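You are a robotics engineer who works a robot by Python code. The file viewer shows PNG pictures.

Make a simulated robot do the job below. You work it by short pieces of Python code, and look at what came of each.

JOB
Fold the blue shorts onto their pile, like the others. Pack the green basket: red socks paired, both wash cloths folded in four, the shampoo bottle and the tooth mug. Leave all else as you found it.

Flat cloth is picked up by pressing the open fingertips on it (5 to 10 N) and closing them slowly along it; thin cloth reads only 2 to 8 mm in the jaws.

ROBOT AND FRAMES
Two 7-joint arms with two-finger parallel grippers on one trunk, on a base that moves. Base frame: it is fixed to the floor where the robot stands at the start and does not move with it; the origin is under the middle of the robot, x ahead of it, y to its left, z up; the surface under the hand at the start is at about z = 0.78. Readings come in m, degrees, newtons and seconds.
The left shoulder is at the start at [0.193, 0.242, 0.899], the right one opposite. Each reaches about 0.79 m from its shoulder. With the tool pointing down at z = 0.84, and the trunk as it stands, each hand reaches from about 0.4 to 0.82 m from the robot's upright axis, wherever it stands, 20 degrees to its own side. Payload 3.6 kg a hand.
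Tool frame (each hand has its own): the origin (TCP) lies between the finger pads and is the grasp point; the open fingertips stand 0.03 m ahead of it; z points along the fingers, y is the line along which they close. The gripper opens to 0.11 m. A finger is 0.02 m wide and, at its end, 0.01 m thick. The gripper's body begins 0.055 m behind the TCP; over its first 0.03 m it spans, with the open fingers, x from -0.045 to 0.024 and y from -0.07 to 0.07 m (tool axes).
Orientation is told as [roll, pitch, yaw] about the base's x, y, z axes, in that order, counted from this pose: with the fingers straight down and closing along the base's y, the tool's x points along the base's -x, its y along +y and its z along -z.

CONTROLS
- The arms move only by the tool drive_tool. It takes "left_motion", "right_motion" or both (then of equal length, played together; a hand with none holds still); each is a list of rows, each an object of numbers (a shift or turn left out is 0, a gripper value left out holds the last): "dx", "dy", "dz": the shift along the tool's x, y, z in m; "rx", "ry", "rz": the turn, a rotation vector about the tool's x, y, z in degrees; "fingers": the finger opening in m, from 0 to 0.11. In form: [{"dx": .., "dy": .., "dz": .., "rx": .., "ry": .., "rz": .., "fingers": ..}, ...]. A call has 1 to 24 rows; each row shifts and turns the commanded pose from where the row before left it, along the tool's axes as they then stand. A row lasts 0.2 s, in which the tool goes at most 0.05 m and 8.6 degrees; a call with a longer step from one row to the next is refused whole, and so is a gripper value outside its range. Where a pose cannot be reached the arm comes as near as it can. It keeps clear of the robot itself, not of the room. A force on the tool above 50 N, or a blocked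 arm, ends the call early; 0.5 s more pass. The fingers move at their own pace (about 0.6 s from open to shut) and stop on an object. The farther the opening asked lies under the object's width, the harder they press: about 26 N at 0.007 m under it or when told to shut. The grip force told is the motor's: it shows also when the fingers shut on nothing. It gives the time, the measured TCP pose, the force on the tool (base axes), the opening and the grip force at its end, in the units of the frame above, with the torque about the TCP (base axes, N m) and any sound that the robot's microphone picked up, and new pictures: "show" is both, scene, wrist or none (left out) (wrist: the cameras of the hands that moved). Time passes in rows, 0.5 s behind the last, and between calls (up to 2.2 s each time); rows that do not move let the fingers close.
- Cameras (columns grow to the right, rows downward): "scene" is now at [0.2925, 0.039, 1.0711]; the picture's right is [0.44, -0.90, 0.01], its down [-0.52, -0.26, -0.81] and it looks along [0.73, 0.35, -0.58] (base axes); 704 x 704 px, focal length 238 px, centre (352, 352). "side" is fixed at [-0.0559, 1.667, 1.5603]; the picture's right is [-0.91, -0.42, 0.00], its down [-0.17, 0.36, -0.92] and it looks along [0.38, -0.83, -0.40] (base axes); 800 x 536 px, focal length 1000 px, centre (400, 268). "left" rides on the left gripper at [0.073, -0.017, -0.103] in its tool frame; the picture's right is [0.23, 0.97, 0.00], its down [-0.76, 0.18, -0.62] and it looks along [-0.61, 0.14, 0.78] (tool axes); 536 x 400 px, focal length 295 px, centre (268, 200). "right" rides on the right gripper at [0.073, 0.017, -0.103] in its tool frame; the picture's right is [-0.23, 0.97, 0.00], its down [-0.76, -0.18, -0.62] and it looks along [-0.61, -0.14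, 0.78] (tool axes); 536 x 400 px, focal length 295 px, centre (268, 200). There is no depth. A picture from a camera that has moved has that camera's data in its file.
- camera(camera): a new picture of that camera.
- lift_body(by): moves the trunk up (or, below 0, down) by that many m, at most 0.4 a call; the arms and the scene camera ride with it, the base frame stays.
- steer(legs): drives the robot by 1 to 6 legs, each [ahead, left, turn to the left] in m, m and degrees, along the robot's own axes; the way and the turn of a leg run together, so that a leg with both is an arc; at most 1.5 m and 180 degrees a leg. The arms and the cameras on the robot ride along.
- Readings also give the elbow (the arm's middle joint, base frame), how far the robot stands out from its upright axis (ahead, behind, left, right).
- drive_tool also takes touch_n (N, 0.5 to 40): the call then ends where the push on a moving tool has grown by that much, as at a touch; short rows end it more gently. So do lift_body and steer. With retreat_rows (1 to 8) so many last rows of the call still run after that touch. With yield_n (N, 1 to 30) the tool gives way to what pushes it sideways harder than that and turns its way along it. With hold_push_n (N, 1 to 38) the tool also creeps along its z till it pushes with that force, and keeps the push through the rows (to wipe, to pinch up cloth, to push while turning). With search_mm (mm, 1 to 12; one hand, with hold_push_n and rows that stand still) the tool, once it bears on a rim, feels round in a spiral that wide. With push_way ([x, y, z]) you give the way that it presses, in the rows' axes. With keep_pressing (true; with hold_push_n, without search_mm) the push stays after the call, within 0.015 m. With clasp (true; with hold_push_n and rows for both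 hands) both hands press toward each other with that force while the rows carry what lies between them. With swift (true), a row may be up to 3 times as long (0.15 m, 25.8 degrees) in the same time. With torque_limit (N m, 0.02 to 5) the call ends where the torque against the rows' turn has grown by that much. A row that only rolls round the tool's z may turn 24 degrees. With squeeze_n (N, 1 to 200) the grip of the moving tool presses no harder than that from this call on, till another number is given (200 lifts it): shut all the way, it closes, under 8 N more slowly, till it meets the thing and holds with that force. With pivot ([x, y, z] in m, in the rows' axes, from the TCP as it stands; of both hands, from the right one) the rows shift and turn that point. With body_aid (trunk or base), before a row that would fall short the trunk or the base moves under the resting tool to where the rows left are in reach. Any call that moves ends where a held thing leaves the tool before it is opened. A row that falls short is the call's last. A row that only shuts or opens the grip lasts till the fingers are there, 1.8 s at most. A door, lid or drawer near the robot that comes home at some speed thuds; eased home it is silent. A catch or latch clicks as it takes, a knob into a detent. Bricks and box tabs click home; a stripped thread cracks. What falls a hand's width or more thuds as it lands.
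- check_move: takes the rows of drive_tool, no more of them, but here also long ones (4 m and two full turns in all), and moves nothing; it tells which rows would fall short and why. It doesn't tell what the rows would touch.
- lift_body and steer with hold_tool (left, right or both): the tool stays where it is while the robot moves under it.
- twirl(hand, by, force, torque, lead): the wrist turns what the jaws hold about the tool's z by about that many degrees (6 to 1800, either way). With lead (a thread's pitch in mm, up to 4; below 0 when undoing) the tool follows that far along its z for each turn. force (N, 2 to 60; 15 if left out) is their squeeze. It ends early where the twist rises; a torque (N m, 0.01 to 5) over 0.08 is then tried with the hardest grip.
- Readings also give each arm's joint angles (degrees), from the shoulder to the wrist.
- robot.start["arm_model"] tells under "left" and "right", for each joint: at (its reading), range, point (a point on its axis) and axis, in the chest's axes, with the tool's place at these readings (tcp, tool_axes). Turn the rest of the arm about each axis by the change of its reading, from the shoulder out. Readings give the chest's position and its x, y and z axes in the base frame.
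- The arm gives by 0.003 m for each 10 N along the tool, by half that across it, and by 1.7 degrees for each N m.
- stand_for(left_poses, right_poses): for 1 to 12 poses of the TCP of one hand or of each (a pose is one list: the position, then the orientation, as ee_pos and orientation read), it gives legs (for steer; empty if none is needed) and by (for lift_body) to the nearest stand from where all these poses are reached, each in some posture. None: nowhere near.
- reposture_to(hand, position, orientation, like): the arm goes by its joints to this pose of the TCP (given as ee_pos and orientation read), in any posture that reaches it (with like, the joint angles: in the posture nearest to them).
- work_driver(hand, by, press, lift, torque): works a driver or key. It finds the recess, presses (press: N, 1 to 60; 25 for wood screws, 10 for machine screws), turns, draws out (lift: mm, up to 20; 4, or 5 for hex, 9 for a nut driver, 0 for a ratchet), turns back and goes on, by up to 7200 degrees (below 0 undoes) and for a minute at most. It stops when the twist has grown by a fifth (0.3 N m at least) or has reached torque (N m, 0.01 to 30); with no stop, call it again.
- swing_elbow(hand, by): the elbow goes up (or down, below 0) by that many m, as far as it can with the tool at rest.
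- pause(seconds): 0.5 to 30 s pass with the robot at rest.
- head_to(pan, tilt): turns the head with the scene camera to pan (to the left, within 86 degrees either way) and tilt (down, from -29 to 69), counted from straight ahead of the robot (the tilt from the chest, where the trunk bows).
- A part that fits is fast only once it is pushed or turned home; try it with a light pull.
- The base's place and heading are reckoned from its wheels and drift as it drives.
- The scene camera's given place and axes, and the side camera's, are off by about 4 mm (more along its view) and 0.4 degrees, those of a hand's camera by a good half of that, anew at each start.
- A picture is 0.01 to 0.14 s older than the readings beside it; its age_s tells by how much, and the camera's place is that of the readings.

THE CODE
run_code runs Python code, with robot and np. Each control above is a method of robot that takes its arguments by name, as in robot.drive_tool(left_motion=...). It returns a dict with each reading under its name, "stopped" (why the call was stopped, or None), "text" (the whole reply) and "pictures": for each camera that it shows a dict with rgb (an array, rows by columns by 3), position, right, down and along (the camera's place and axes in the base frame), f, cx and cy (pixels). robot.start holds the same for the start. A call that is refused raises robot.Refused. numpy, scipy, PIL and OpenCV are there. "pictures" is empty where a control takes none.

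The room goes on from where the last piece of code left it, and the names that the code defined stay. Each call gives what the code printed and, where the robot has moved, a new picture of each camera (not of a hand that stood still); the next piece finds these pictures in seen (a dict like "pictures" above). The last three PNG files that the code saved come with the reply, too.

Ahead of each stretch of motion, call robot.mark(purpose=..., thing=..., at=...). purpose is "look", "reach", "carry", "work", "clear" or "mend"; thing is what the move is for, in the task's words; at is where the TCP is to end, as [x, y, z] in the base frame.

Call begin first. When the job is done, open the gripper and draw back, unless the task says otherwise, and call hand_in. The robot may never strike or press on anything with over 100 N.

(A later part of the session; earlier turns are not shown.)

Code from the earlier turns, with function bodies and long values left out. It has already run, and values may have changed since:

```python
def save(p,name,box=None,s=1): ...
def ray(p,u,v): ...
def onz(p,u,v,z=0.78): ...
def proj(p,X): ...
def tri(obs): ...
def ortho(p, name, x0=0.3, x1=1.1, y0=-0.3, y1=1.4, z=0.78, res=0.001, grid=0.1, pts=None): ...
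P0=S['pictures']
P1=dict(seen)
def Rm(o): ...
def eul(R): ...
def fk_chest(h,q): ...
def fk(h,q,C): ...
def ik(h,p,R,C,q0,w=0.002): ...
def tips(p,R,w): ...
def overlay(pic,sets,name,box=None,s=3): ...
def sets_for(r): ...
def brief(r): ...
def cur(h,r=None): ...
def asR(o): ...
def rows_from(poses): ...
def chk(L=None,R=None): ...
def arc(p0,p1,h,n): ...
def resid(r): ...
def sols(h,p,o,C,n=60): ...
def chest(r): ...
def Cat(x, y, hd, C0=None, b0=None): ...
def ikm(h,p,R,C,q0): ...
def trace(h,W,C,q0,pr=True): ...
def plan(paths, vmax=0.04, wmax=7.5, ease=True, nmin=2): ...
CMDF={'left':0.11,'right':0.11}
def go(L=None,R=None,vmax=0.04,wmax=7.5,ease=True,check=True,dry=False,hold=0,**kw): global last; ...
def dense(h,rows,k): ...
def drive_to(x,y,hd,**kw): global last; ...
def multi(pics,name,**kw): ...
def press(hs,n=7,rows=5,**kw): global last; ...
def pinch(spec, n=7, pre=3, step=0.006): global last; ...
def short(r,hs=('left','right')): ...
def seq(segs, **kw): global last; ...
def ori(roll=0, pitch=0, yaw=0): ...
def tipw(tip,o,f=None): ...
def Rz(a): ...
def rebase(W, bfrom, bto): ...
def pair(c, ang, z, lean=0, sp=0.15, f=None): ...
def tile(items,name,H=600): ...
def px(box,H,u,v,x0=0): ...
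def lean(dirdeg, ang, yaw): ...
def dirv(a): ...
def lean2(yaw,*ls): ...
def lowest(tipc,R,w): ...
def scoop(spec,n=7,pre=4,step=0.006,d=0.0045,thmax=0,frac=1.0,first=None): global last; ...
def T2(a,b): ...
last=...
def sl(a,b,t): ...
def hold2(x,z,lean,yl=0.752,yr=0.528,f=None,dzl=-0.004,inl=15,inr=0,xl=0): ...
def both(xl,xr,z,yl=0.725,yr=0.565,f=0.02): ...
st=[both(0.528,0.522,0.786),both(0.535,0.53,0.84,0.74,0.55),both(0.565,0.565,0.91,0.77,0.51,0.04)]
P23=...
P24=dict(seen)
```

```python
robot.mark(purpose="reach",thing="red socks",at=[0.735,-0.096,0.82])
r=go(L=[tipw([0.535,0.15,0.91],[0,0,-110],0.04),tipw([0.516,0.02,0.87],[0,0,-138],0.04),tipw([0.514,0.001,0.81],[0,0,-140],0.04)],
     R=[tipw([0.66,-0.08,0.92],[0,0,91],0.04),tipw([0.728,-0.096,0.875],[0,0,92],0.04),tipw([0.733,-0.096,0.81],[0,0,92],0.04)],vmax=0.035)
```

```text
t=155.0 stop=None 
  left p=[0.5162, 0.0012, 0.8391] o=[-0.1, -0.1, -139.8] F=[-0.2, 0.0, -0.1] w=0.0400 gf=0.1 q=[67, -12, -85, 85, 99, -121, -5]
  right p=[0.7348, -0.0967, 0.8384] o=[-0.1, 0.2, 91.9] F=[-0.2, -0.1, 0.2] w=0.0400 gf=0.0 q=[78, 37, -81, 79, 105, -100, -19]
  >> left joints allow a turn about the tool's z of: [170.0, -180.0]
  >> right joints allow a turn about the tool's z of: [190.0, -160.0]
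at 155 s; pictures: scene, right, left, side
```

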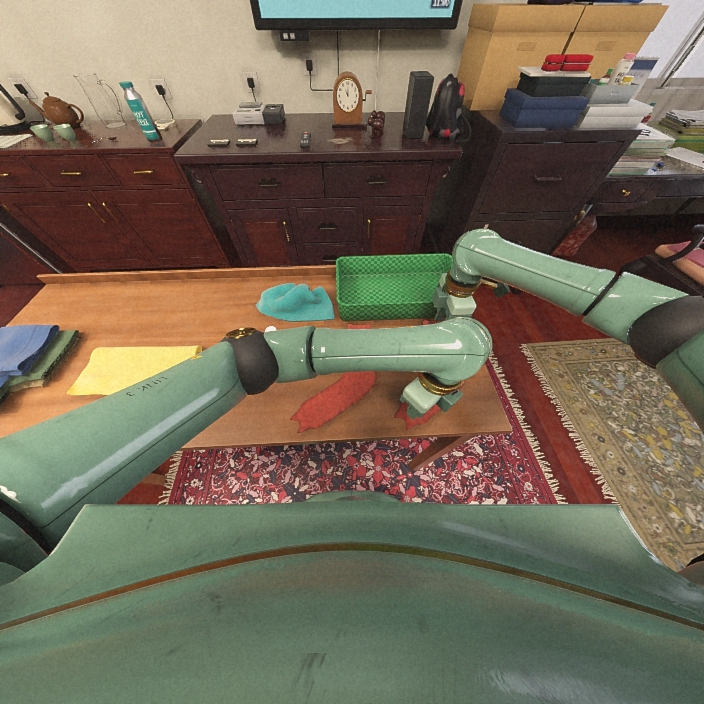

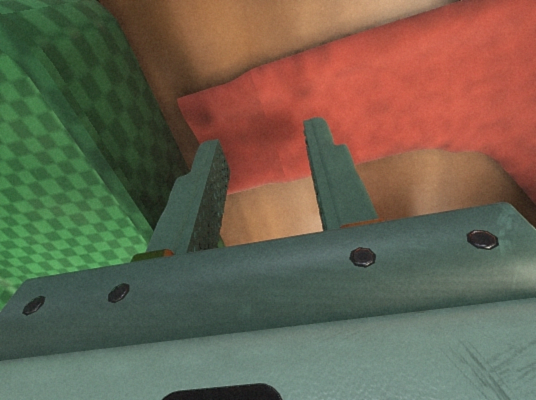

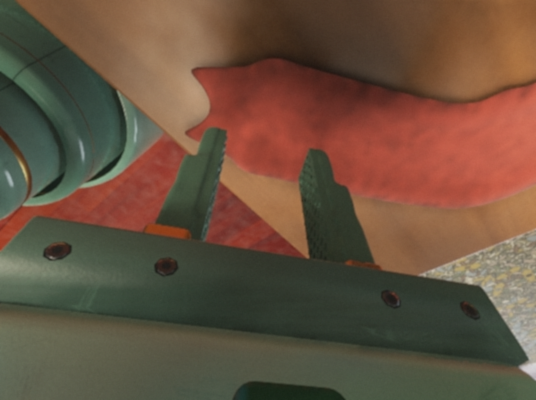

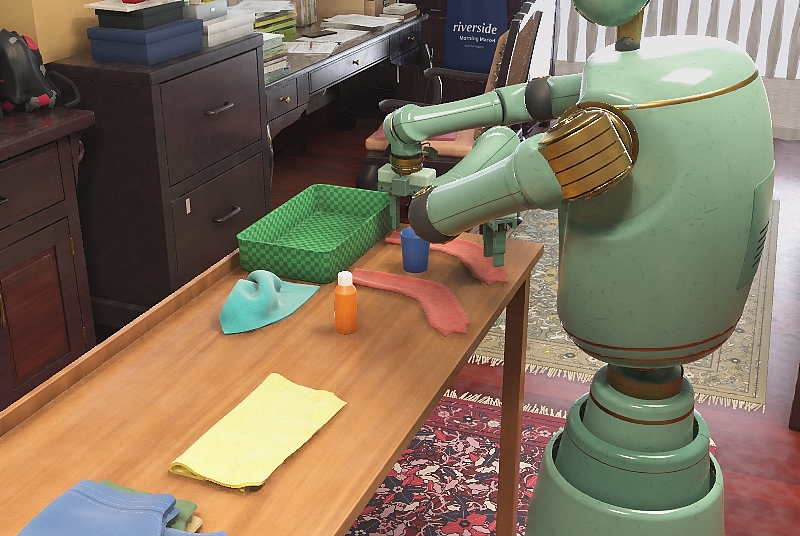

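```python
P25=dict(seen)
def tippts(hs=('left','right')):
    pts=[]
    for h in hs:
        p,R=cur(h);pts+=tips(p,R,last[h+'_grip_width'])
    return pts
multi([P25['right'],P25['left']],'a.png',x0=0.44,x1=0.82,y0=-0.18,y1=0.1,res=0.0005,grid=0.05,z=0.789,pts=tippts())
print(last['left_elbow'],last['right_elbow'])
```

```text
[0.5311, 0.2891, 0.995] [0.525, -0.2649, 1.0591]
at 155 s; pictures: a.png
```

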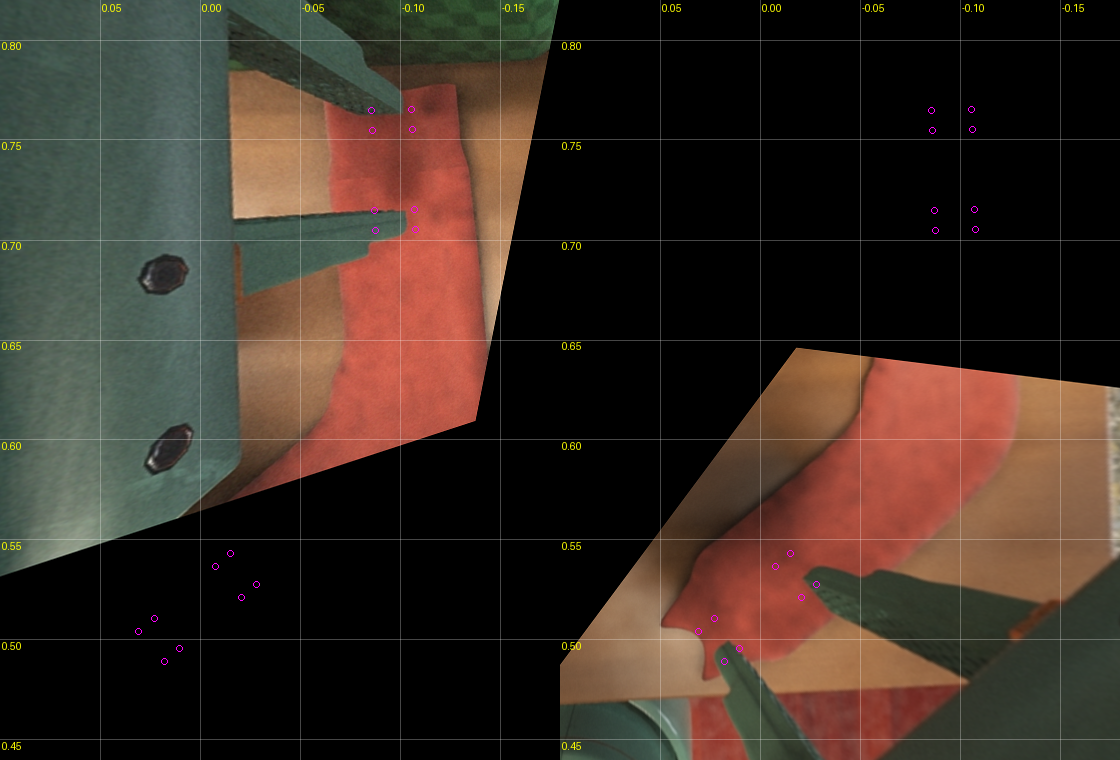

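```python
robot.mark(purpose="work",thing="red socks",at=[0.735,-0.096,0.815])
r=go(L=[tipw([0.525,0.0,0.79],[0,0,-140])],R=[tipw([0.736,-0.096,0.79],[0,0,92])],vmax=0.015)
if r: r=pinch({'left':0.0,'right':0.0},n=6,pre=5)
```

```text
t=156.0 stop=None 
  left p=[0.5251, 0.0002, 0.8197] o=[-0.2, 0.0, -140.3] F=[-0.1, 0.0, -0.2] w=0.0400 gf=0.0 q=[65, -12, -85, 81, 95, -118, -10]
  right p=[0.7359, -0.0959, 0.82] o=[-0.1, -0.3, 91.9] F=[-0.3, 0.1, 0.1] w=0.0400 gf=0.1 q=[76, 36, -80, 77, 103, -98, -21]
  >> left joints allow a turn about the tool's z of: [160.0, -180.0]
  >> right joints allow a turn about the tool's z of: [190.0, -150.0]
t=164.1 stop=None 
  left p=[0.5241, -0.0001, 0.8101] o=[0.4, 0.1, -140.2] F=[0.8, 1.3, 6.3] w=0.0032 gf=25.7 q=[64, -12, -86, 81, 93, -116, -11]
  right p=[0.7359, -0.0956, 0.8148] o=[-0.1, -0.4, 92.1] F=[-1.7, 0.6, 5.5] w=0.0047 gf=3.5 q=[75, 36, -80, 76, 102, -97, -22]
  >> left_mean force: [0.47, -0.22, 5.25]
  >> right_mean force: [-1.25, 0.1, 5.52]
  >> left joints allow a turn about the tool's z of: [160.0, -180.0]
  >> right joints allow a turn about the tool's z of: [190.0, -150.0]
at 164 s; pictures: scene, right, left, side
```

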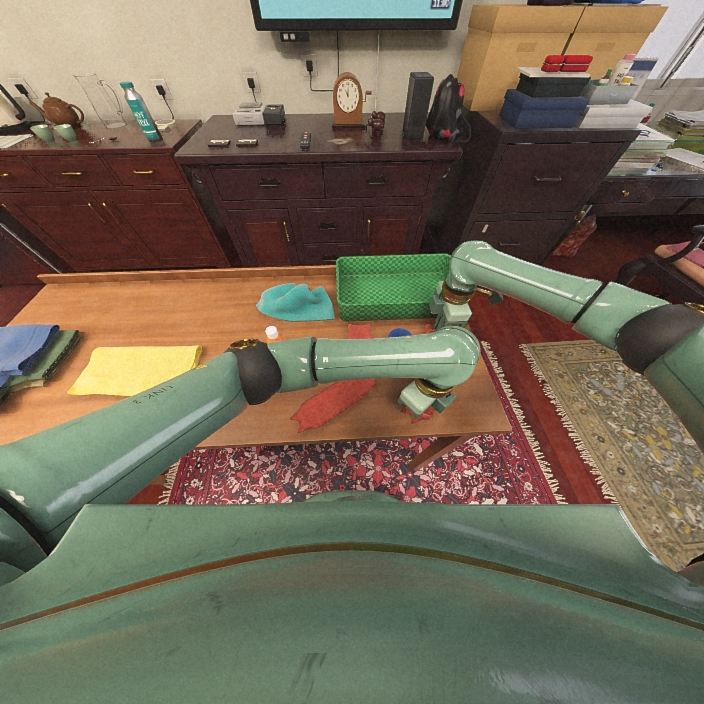

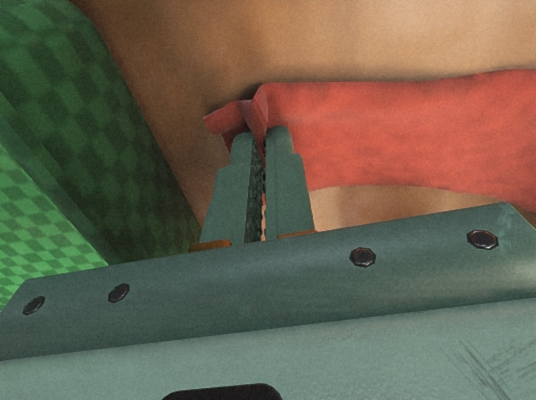

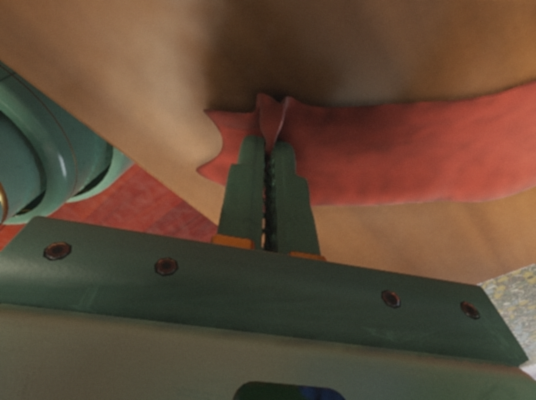

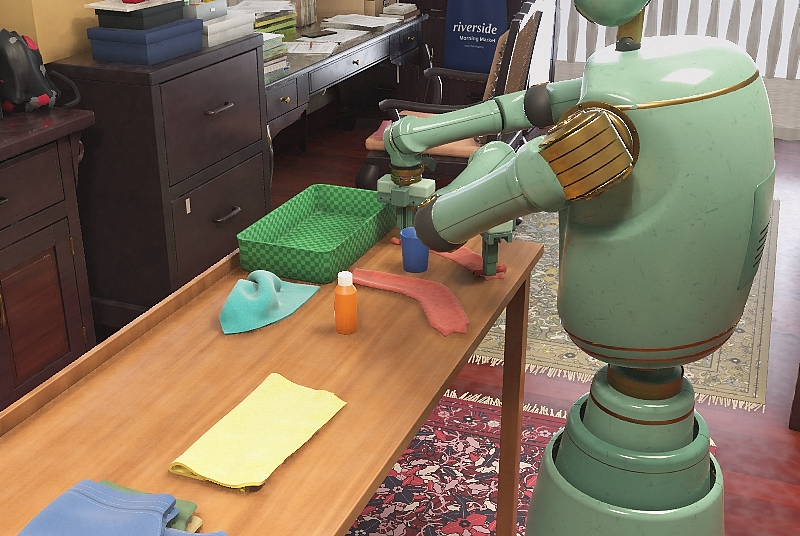

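```python
robot.mark(purpose="carry",thing="red socks",at=[0.59,0.115,0.95])
oLs=lean2(-141,(-55,22));oRs=lean2(90,(150,14))
L=[tipw([0.526,0.0,0.795],lean2(-140,(-55,10))),tipw([0.522,0.01,0.82],oLs),tipw([0.518,0.11,0.825],oLs),tipw([0.52,0.225,0.812],lean2(-143,(-55,20)))]
R=[tipw([0.69,-0.097,0.87],lean2(91,(150,7))),tipw([0.60,-0.09,0.93],oRs),tipw([0.585,0.01,0.935],oRs),tipw([0.60,0.116,0.915],lean2(89,(150,14)))]
r=go(L=L,R=R,vmax=0.028,wmax=6)
```

```text
t=168.6 stop=None 
  left p=[0.5146, 0.2328, 0.839] o=[19.6, -0.8, -143.0] F=[0.0, 1.1, 0.0] w=0.0032 gf=26.6 q=[59, 43, -82, 135, 73, -96, -24]
  right p=[0.6064, 0.1124, 0.9408] o=[12.5, -6.5, 88.5] F=[-0.2, -0.3, 0.0] w=0.0032 gf=25.9 q=[92, 21, -88, 98, 130, -105, 20]
  >> left joints allow a turn about the tool's z of: [190.0, -200.0]
  >> right joints allow a turn about the tool's z of: [190.0, -230.0]
at 169 s; pictures: scene, right, left, side
```

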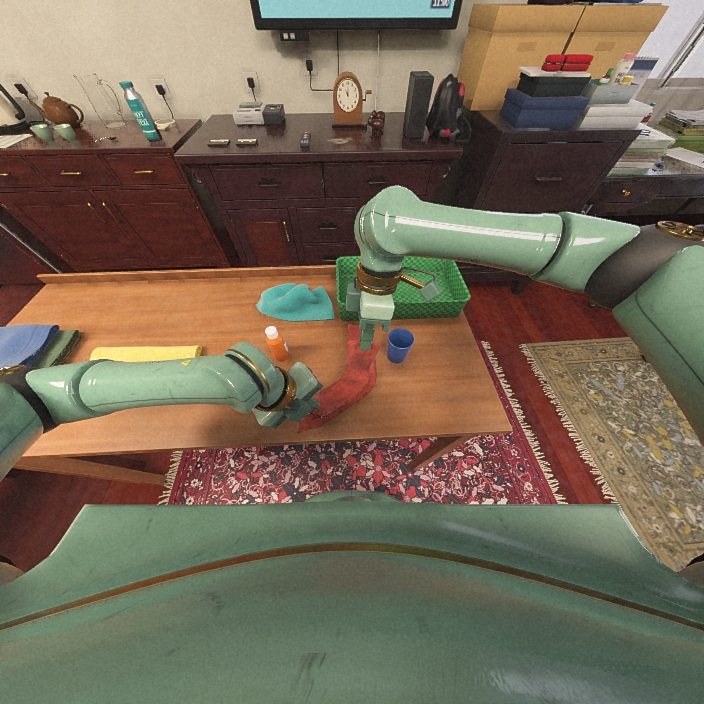

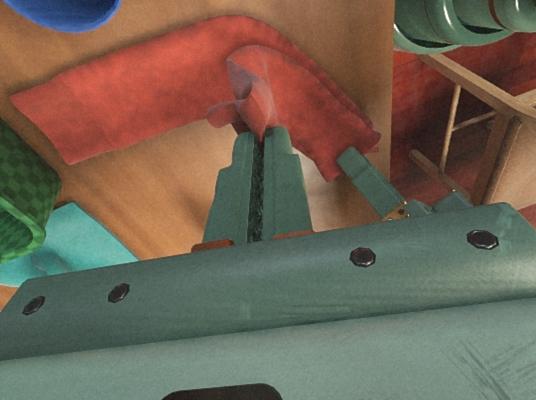

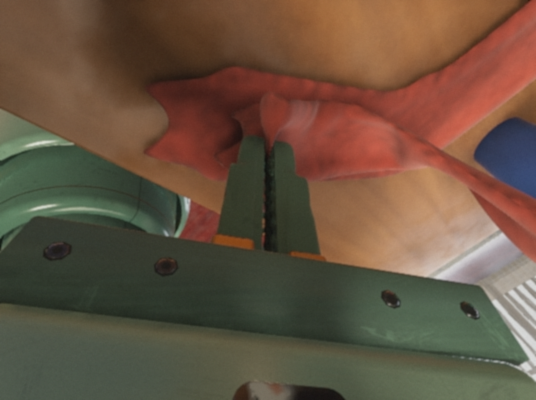

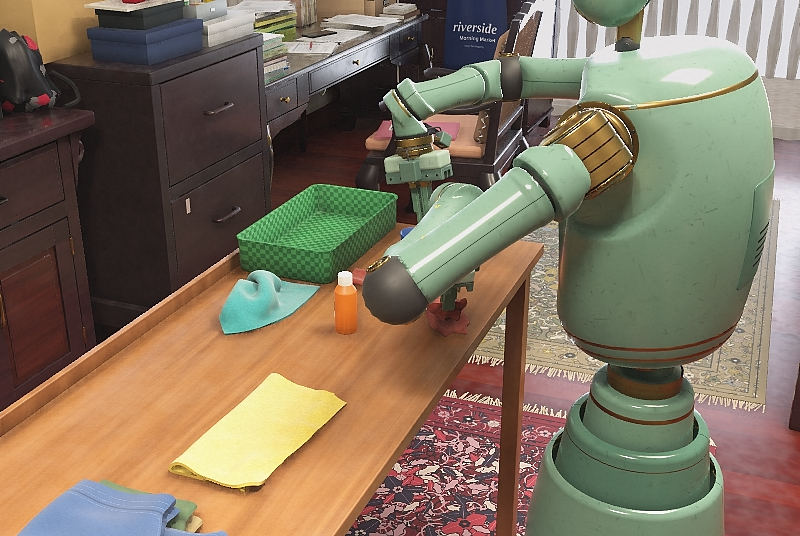

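```python
P26=dict(seen)
tile([(P26['scene'],(285,310,405,440)),(P26['right'],(170,0,400,200))],'a.png',750)
```

```text
at 169 s; pictures: a.png
```

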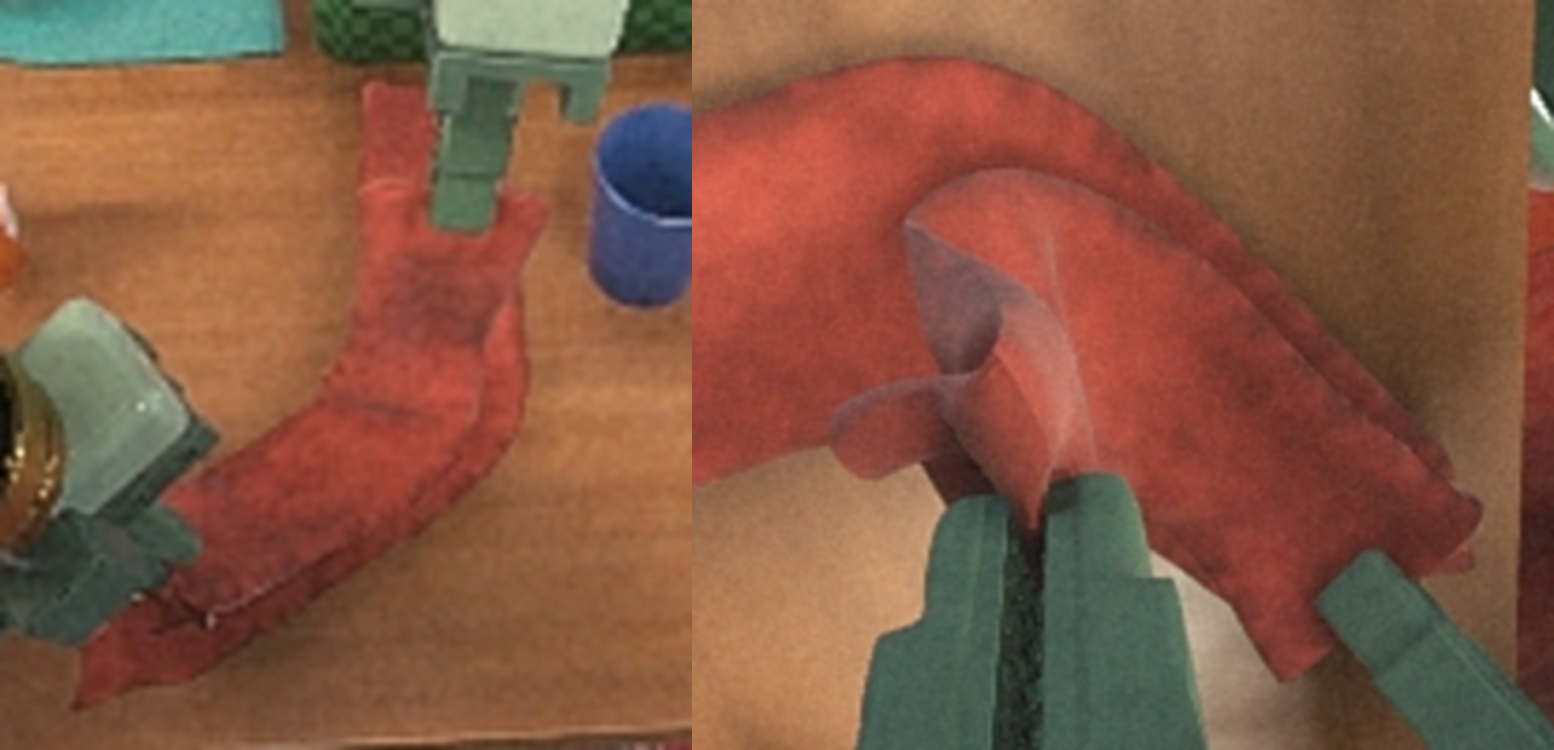

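```python
robot.mark(purpose="carry",thing="red socks",at=[0.705,0.116,0.82])
L=[tipw([0.529,0.212,0.80],lean2(-144,(-55,10))),tipw([0.531,0.211,0.796],lean2(-145,(-55,4))),tipw([0.532,0.211,0.791],[0,0,-145])]
R=[tipw([0.635,0.108,0.875],lean2(89,(160,10))),tipw([0.68,0.112,0.83],lean2(89,(170,5))),tipw([0.705,0.116,0.793],[0,0,89])]
r=go(L=L,R=R,vmax=0.022,wmax=5)
def spread(spec,w=0.04,n=3,pre=4,k=6):
    global last
    kw={}
    for h,sh in spec.items():
        w0=last[h+'_grip_width']
        kw[h+'_motion']=[{'dz':0.0}]*pre+[{'dy':float(sh/k),'fingers':float(x)} for x in np.linspace(w0,w,k+1)[1:]]+[{'dz':0.0}]
    last=robot.drive_tool(**kw,hold_push_n=n)
    for h in spec: CMDF[h]=w
    short(last,list(spec));return last
print(cur('left')[1][:,1],cur('right')[1][:,1])
```

```text
t=171.5 stop=None 
  left p=[0.5319, 0.2105, 0.8201] o=[-0.1, 0.2, -145.0] F=[-0.2, 0.1, -0.2] w=0.0032 gf=26.4 q=[68, 27, -88, 118, 97, -113, -18]
  right p=[0.7055, 0.1161, 0.8239] o=[0.1, -0.3, 88.8] F=[-0.5, -0.1, 0.8] w=0.0032 gf=26.1 q=[80, 10, -90, 71, 104, -98, 4]
  >> left joints allow a turn about the tool's z of: [160.0, -180.0]
  >> right joints allow a turn about the tool's z of: [190.0, -180.0]
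[ 0.57358055 -0.8191473  -0.00174532] [-0.99977935  0.02093325  0.0017453 ]
at 172 s; pictures: scene, right, left, side
```

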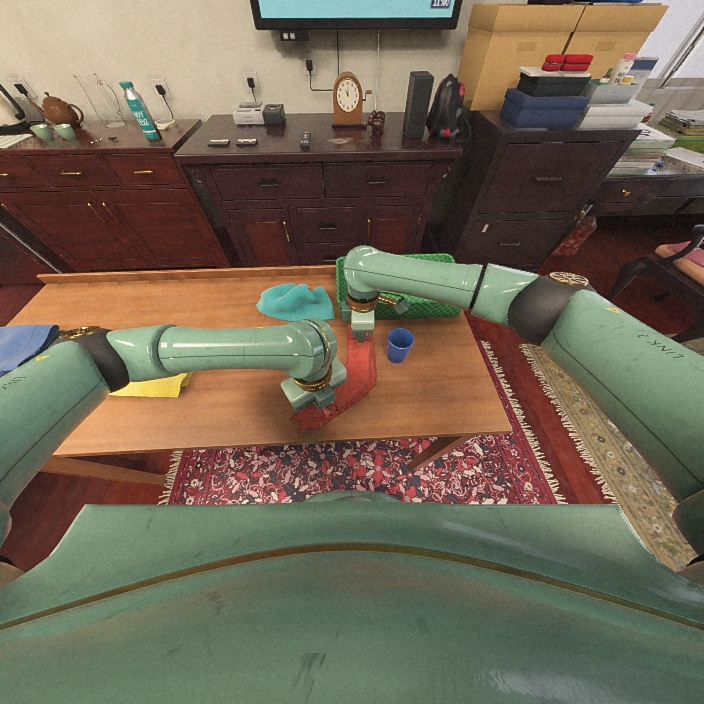

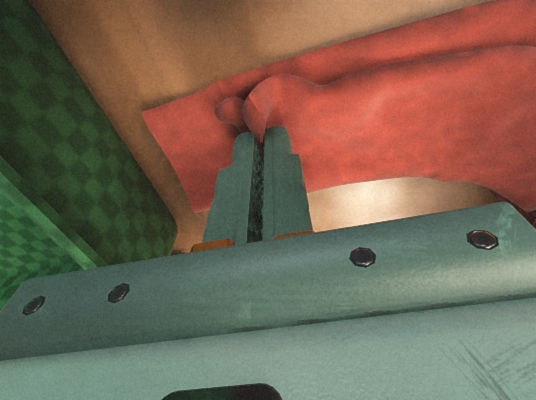

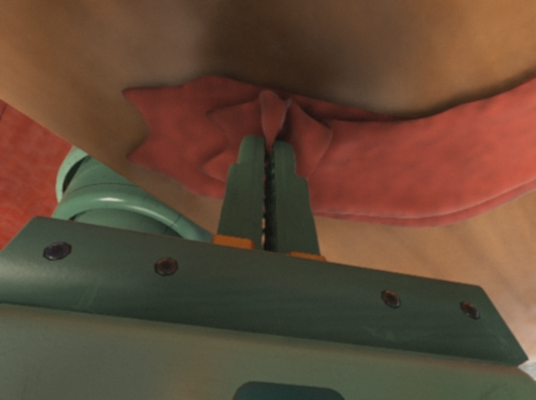

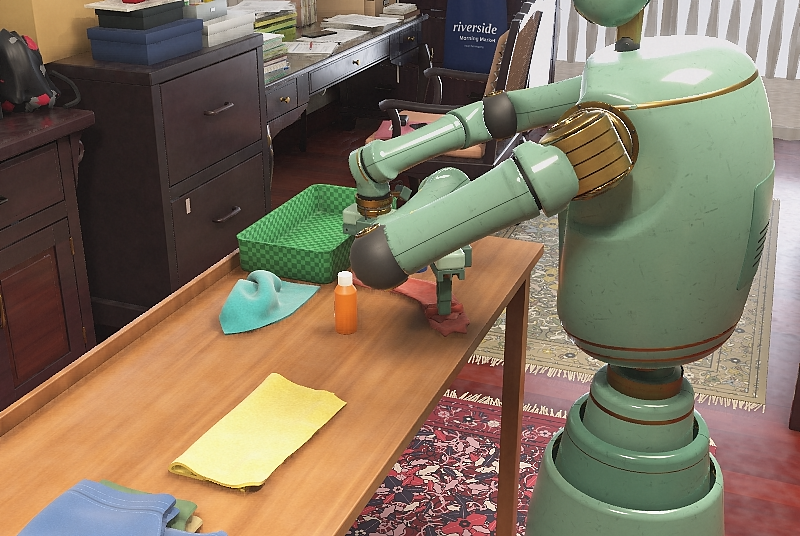

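```python
robot.mark(purpose="clear",thing="red socks",at=[0.724,0.116,0.82])
def spread(spec,w=0.04,n=3,pre=4,k=6,first={}):
    global last
    kw={}
    for h,sh in spec.items():
        w0=last[h+'_grip_width']
        kw[h+'_motion']=[first.get(h,{'dz':0.0})]+[{'dz':0.0}]*pre+[{'dy':float(sh/k),'fingers':float(x)} for x in np.linspace(w0,w,k+1)[1:]]+[{'dz':0.0}]
    last=robot.drive_tool(**kw,hold_push_n=n)
    for h in spec: CMDF[h]=w
    short(last,list(spec));return last
r=spread({'left':-0.018,'right':-0.018},n=4,pre=4,first={'left':{'dy':-0.012},'right':{'dy':-0.003,'dz':0.002}})
```

```text
t=174.1 stop=None 
  left p=[0.5151, 0.2348, 0.813] o=[0.4, 0.0, -145.4] F=[0.7, -1.1, 3.0] w=0.0403 gf=0.0 q=[66, 32, -88, 123, 94, -111, -19]
  right p=[0.7262, 0.1155, 0.8179] o=[0.2, -0.3, 88.8] F=[-1.3, 0.0, 2.2] w=0.0407 gf=1.1 q=[80, 7, -88, 63, 103, -97, -2]
  >> left joints allow a turn about the tool's z of: [160.0, -180.0]
  >> right joints allow a turn about the tool's z of: [170.0, -170.0]
at 174 s; pictures: scene, right, left, side
```

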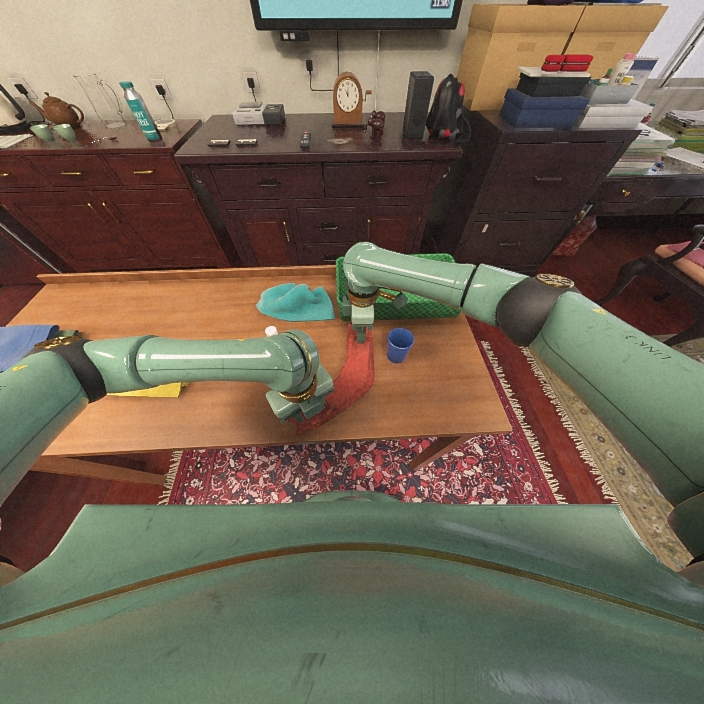

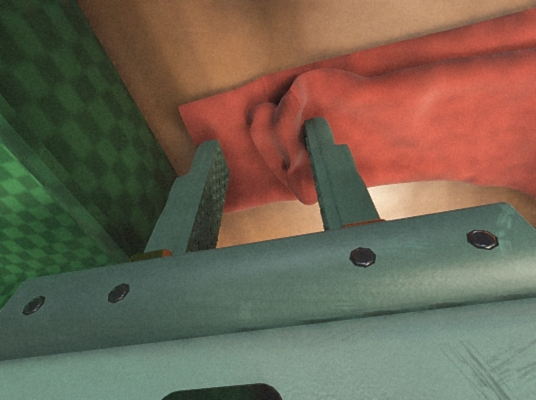

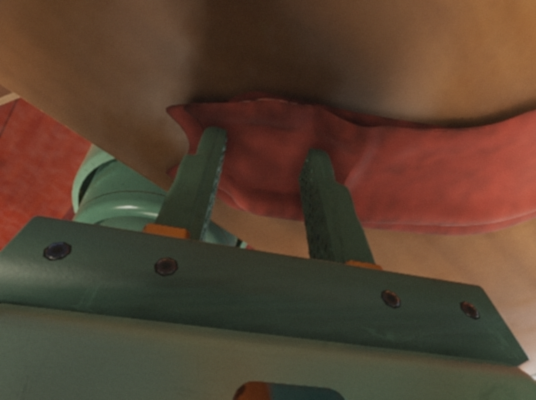

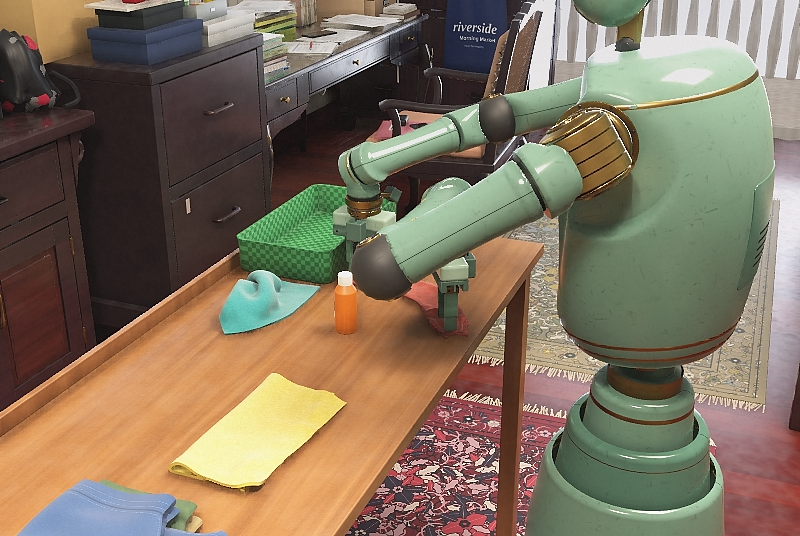

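```python
r=go(L=[tipw([0.515,0.238,0.83],[0,0,-143]),tipw([0.525,0.26,0.87],[0,0,-140],0.05)],R=[tipw([0.725,0.116,0.815],[0,0,89]),tipw([0.722,0.114,0.835],[0,0,89])],vmax=0.025)
```

```text
t=175.8 stop=None 
  left p=[0.5247, 0.2599, 0.8982] o=[-0.1, 0.0, -139.9] F=[-0.1, -0.1, -0.3] w=0.0504 gf=0.0 q=[80, 37, -86, 130, 112, -115, -10]
  right p=[0.7222, 0.1142, 0.864] o=[-0.4, 0.2, 88.8] F=[-0.1, 0.1, -0.3] w=0.0403 gf=0.0 q=[85, 9, -88, 70, 109, -102, 4]
  >> left joints allow a turn about the tool's z of: [190.0, -180.0]
  >> right joints allow a turn about the tool's z of: [190.0, -180.0]
at 176 s; pictures: scene, right, left, side
```

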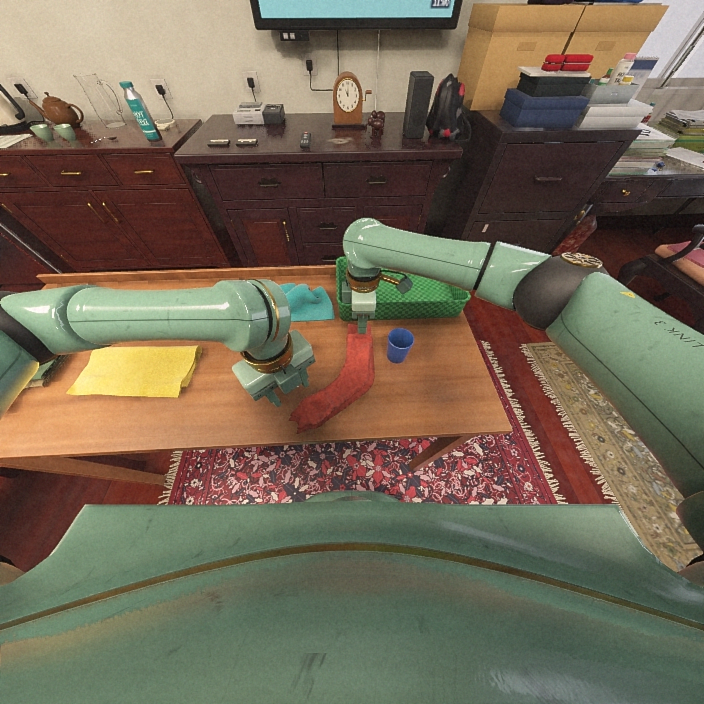

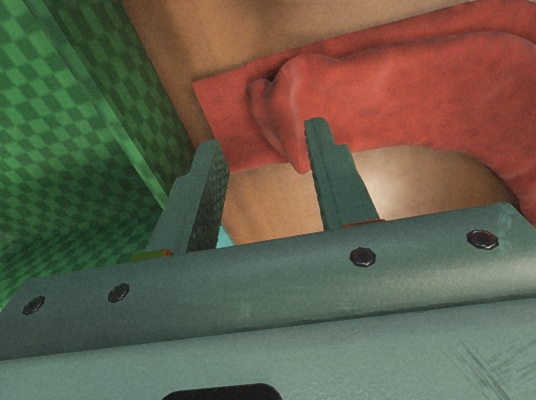

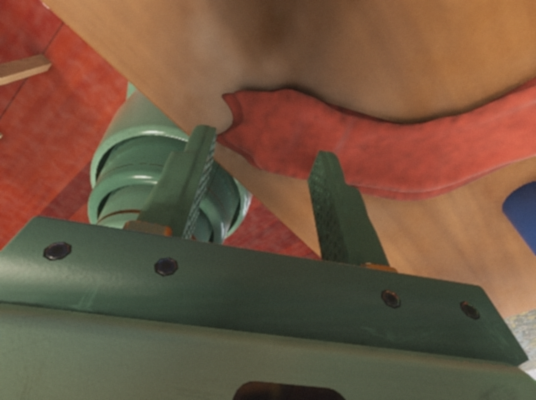

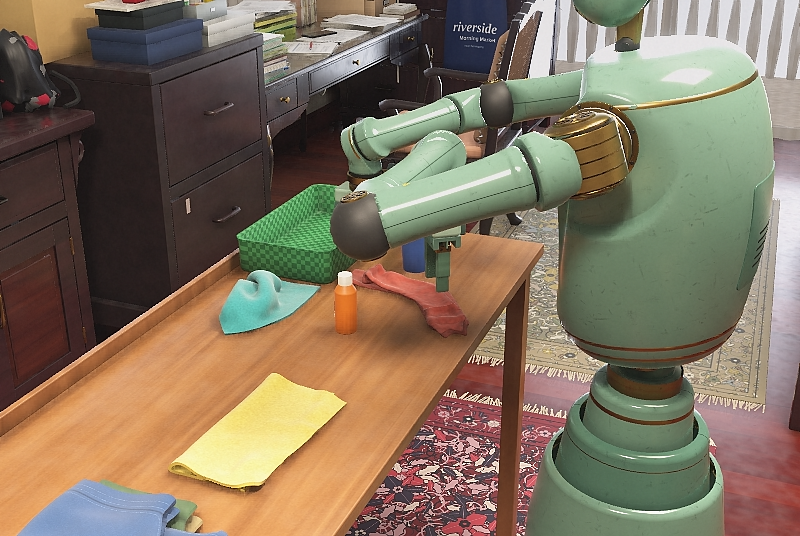

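```python
P27=dict(seen)
tile([(P27['side'],(345,250,475,345)),(P27['right'],(180,20,380,190))],'a.png',600)
multi([P27['scene'],P27['right'],P27['left']],'b.png',x0=0.44,x1=0.82,y0=0.02,y1=0.32,res=0.0006,grid=0.05,z=0.792)
```

```text
at 176 s; pictures: a.png, b.png
```

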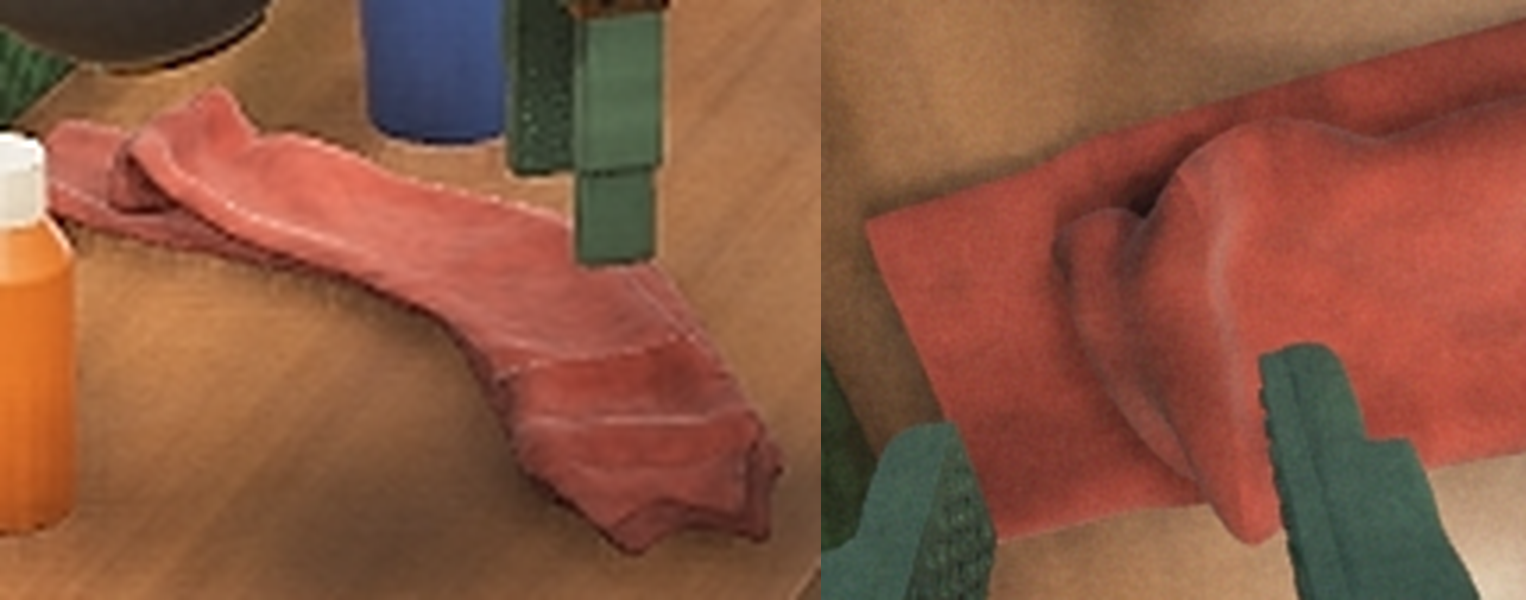

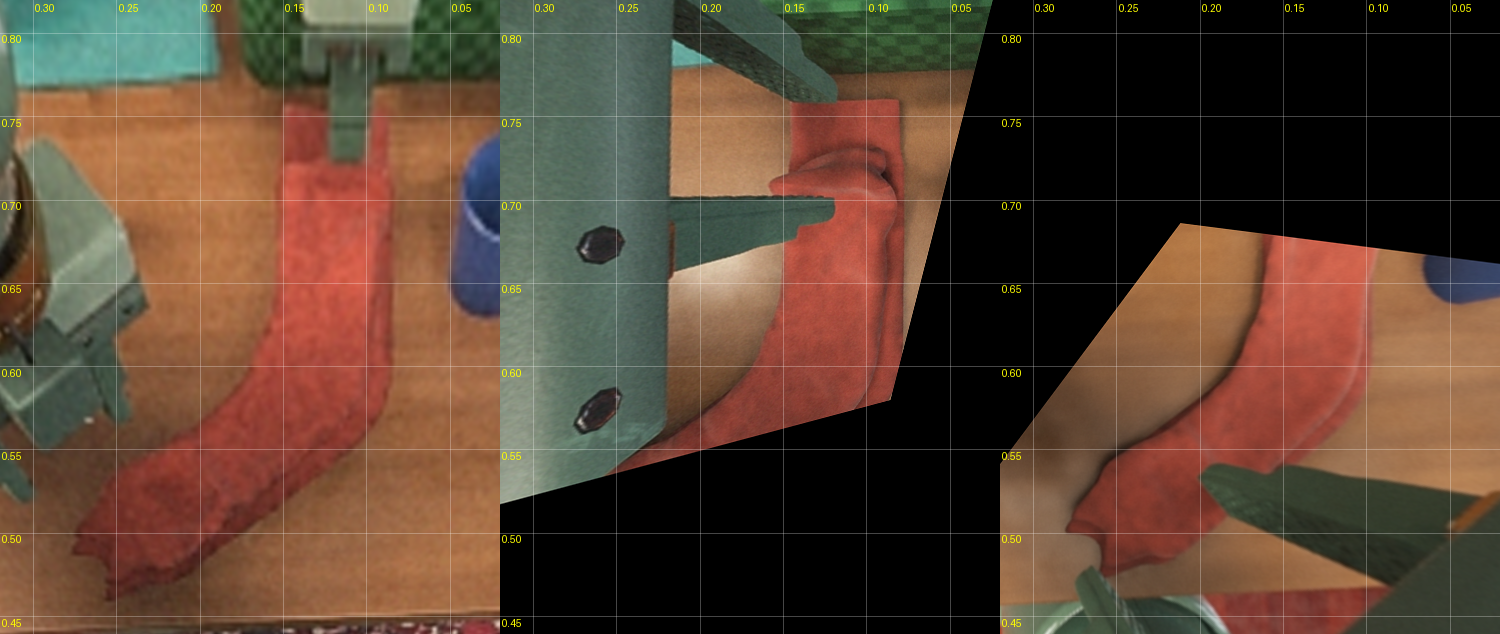

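```python
def scoop_rows(h,s,step=0.006,k=None,frac=1.0):
    p,R=cur(h);w0=CMDF[h];k=k or int(np.ceil(w0/step));u=s*R[:,1];uh=u.copy();uh[2]=0;uh/=np.linalg.norm(uh)
    c0=p+0.03*R[:,2]-u*(w0/2+0.01);poses=[(p,R,None)]
    for w in np.linspace(w0,0,k+1)[1:]:
        we=max(w,0.006);c=c0+uh*(w0-we)*frac
        poses.append((c+u*(we/2+0.01)-0.03*R[:,2],R,w))
    return rows_from(poses)
robot.mark(purpose="mend",thing="red socks",at=[0.723,0.116,0.818])
oL=lean2(-142,(-52,5))
r=go(L=[tipw([0.506,0.251,0.83],oL,0.05),tipw([0.5055,0.2486,0.789],oL,0.05)],R=[tipw([0.711,0.116,0.82],[0,0,89],0.025),tipw([0.7095,0.116,0.793],[0,0,89],0.025)],vmax=0.022)
if r:
    robot.mark(purpose="work",thing="red socks",at=[0.52,0.23,0.813])
    k=8
    Lr=[{'dz':0.0}]*5+scoop_rows('left',1,k=k)+[{'dz':0.0}]*2
    Rr=[{'dz':0.0}]*5+[{'dy':-0.0145/k,'fingers':float(w)} for w in np.linspace(0.025,0.054,k+1)[1:]]+[{'dz':0.0}]*2
    last=robot.drive_tool(left_motion=Lr,right_motion=Rr,hold_push_n=5);CMDF.update(left=0.0,right=0.054);short(last)
```

```text
t=177.3 stop=None 
  left p=[0.5038, 0.2509, 0.8195] o=[4.6, -0.1, -141.8] F=[-0.2, 0.5, -0.2] w=0.0504 gf=0.0 q=[64, 38, -88, 130, 89, -108, -16]
  right p=[0.7087, 0.1162, 0.8234] o=[0.0, -0.2, 89.2] F=[-0.2, 0.0, 0.1] w=0.0256 gf=0.0 q=[80, 9, -89, 70, 104, -98, 2]
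  >> left joints allow a turn about the tool's z of: [160.0, -180.0]
  >> right joints allow a turn about the tool's z of: [170.0, -180.0]
t=180.6 stop=None 
  left p=[0.5176, 0.2332, 0.8115] o=[4.9, -0.1, -141.7] F=[-0.9, 1.9, 5.1] w=0.0068 gf=3.0 q=[64, 34, -87, 125, 88, -107, -18]
  right p=[0.7234, 0.116, 0.816] o=[0.2, -0.1, 89.2] F=[-1.3, 0.0, 3.6] w=0.0540 gf=0.3 q=[80, 7, -88, 64, 103, -97, -2]
  >> left_mean force: [-0.68, 1.79, 4.69]
  >> right_mean force: [-1.65, -0.01, 4.96]
  >> left joints allow a turn about the tool's z of: [160.0, -180.0]
  >> right joints allow a turn about the tool's z of: [170.0, -170.0]
at 181 s; pictures: scene, right, left, side
```

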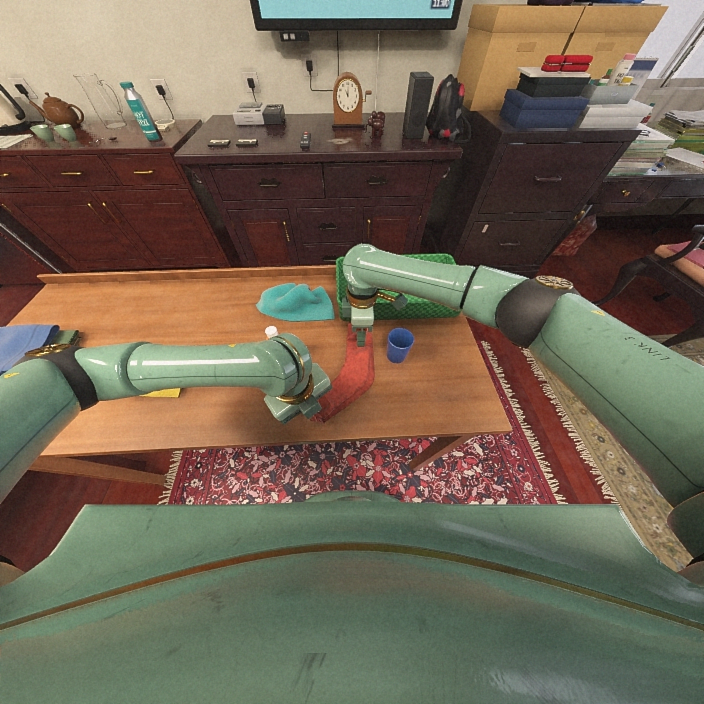

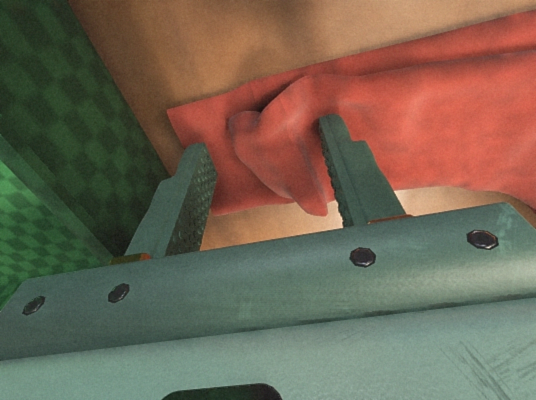

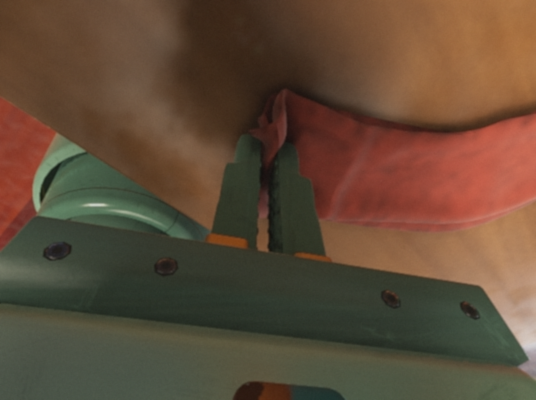

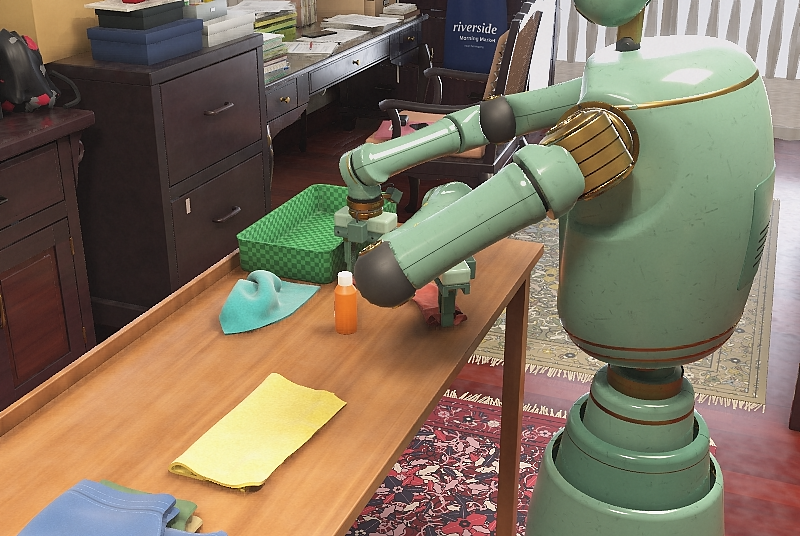

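```python
P28=dict(seen)
tile([(P28['right'],(190,55,370,230)),(P28['left'],(220,70,400,230))],'a.png',700)
```

```text
at 181 s; pictures: a.png
```

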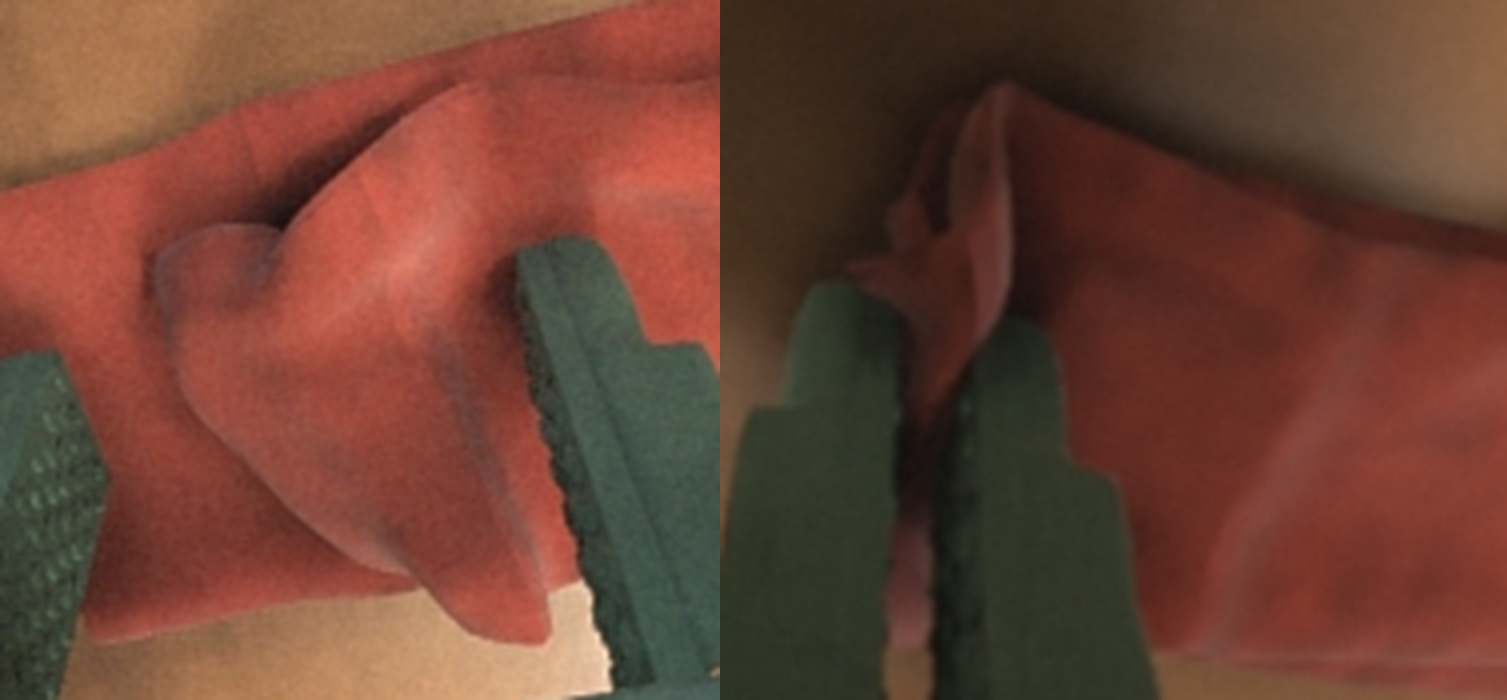

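```python
robot.mark(purpose="work",thing="red socks",at=[0.705,0.126,0.835])
L=[tipw([0.523,0.228,0.81],lean2(-140,(-52,4))),tipw([0.55,0.21,0.86],lean2(-130,(-40,0))),tipw([0.61,0.175,0.89],lean2(-116,(150,5))),tipw([0.675,0.14,0.865],lean2(-102,(170,10))),tipw([0.702,0.127,0.808],lean2(-94,(176,12)))]
R=[tipw([0.72,0.11,0.85],[0,0,89],0.054),tipw([0.70,0.05,0.91],[0,0,85],0.054),tipw([0.66,-0.02,0.93],[0,0,78],0.05),tipw([0.62,-0.06,0.93],[0,0,70],0.05),tipw([0.59,-0.07,0.92],[0,0,62],0.05)]
r=go(L=L,R=R,vmax=0.03,wmax=6)
```

```text
t=183.8 stop=None 
  left p=[0.7089, 0.1259, 0.8342] o=[-12.1, 0.4, -93.9] F=[-0.3, -0.4, -0.4] w=0.0065 gf=3.0 q=[81, -5, -85, 46, 117, -110, -7]
  right p=[0.59, -0.0694, 0.9487] o=[0.0, 0.2, 61.8] F=[0.0, -0.1, -0.1] w=0.0500 gf=0.1 q=[98, 52, -93, 123, 120, -106, 42]
  >> left joints allow a turn about the tool's z of: [180.0, -200.0]
  >> right joints allow a turn about the tool's z of: [150.0, -250.0]
at 184 s; pictures: scene, right, left, side
```

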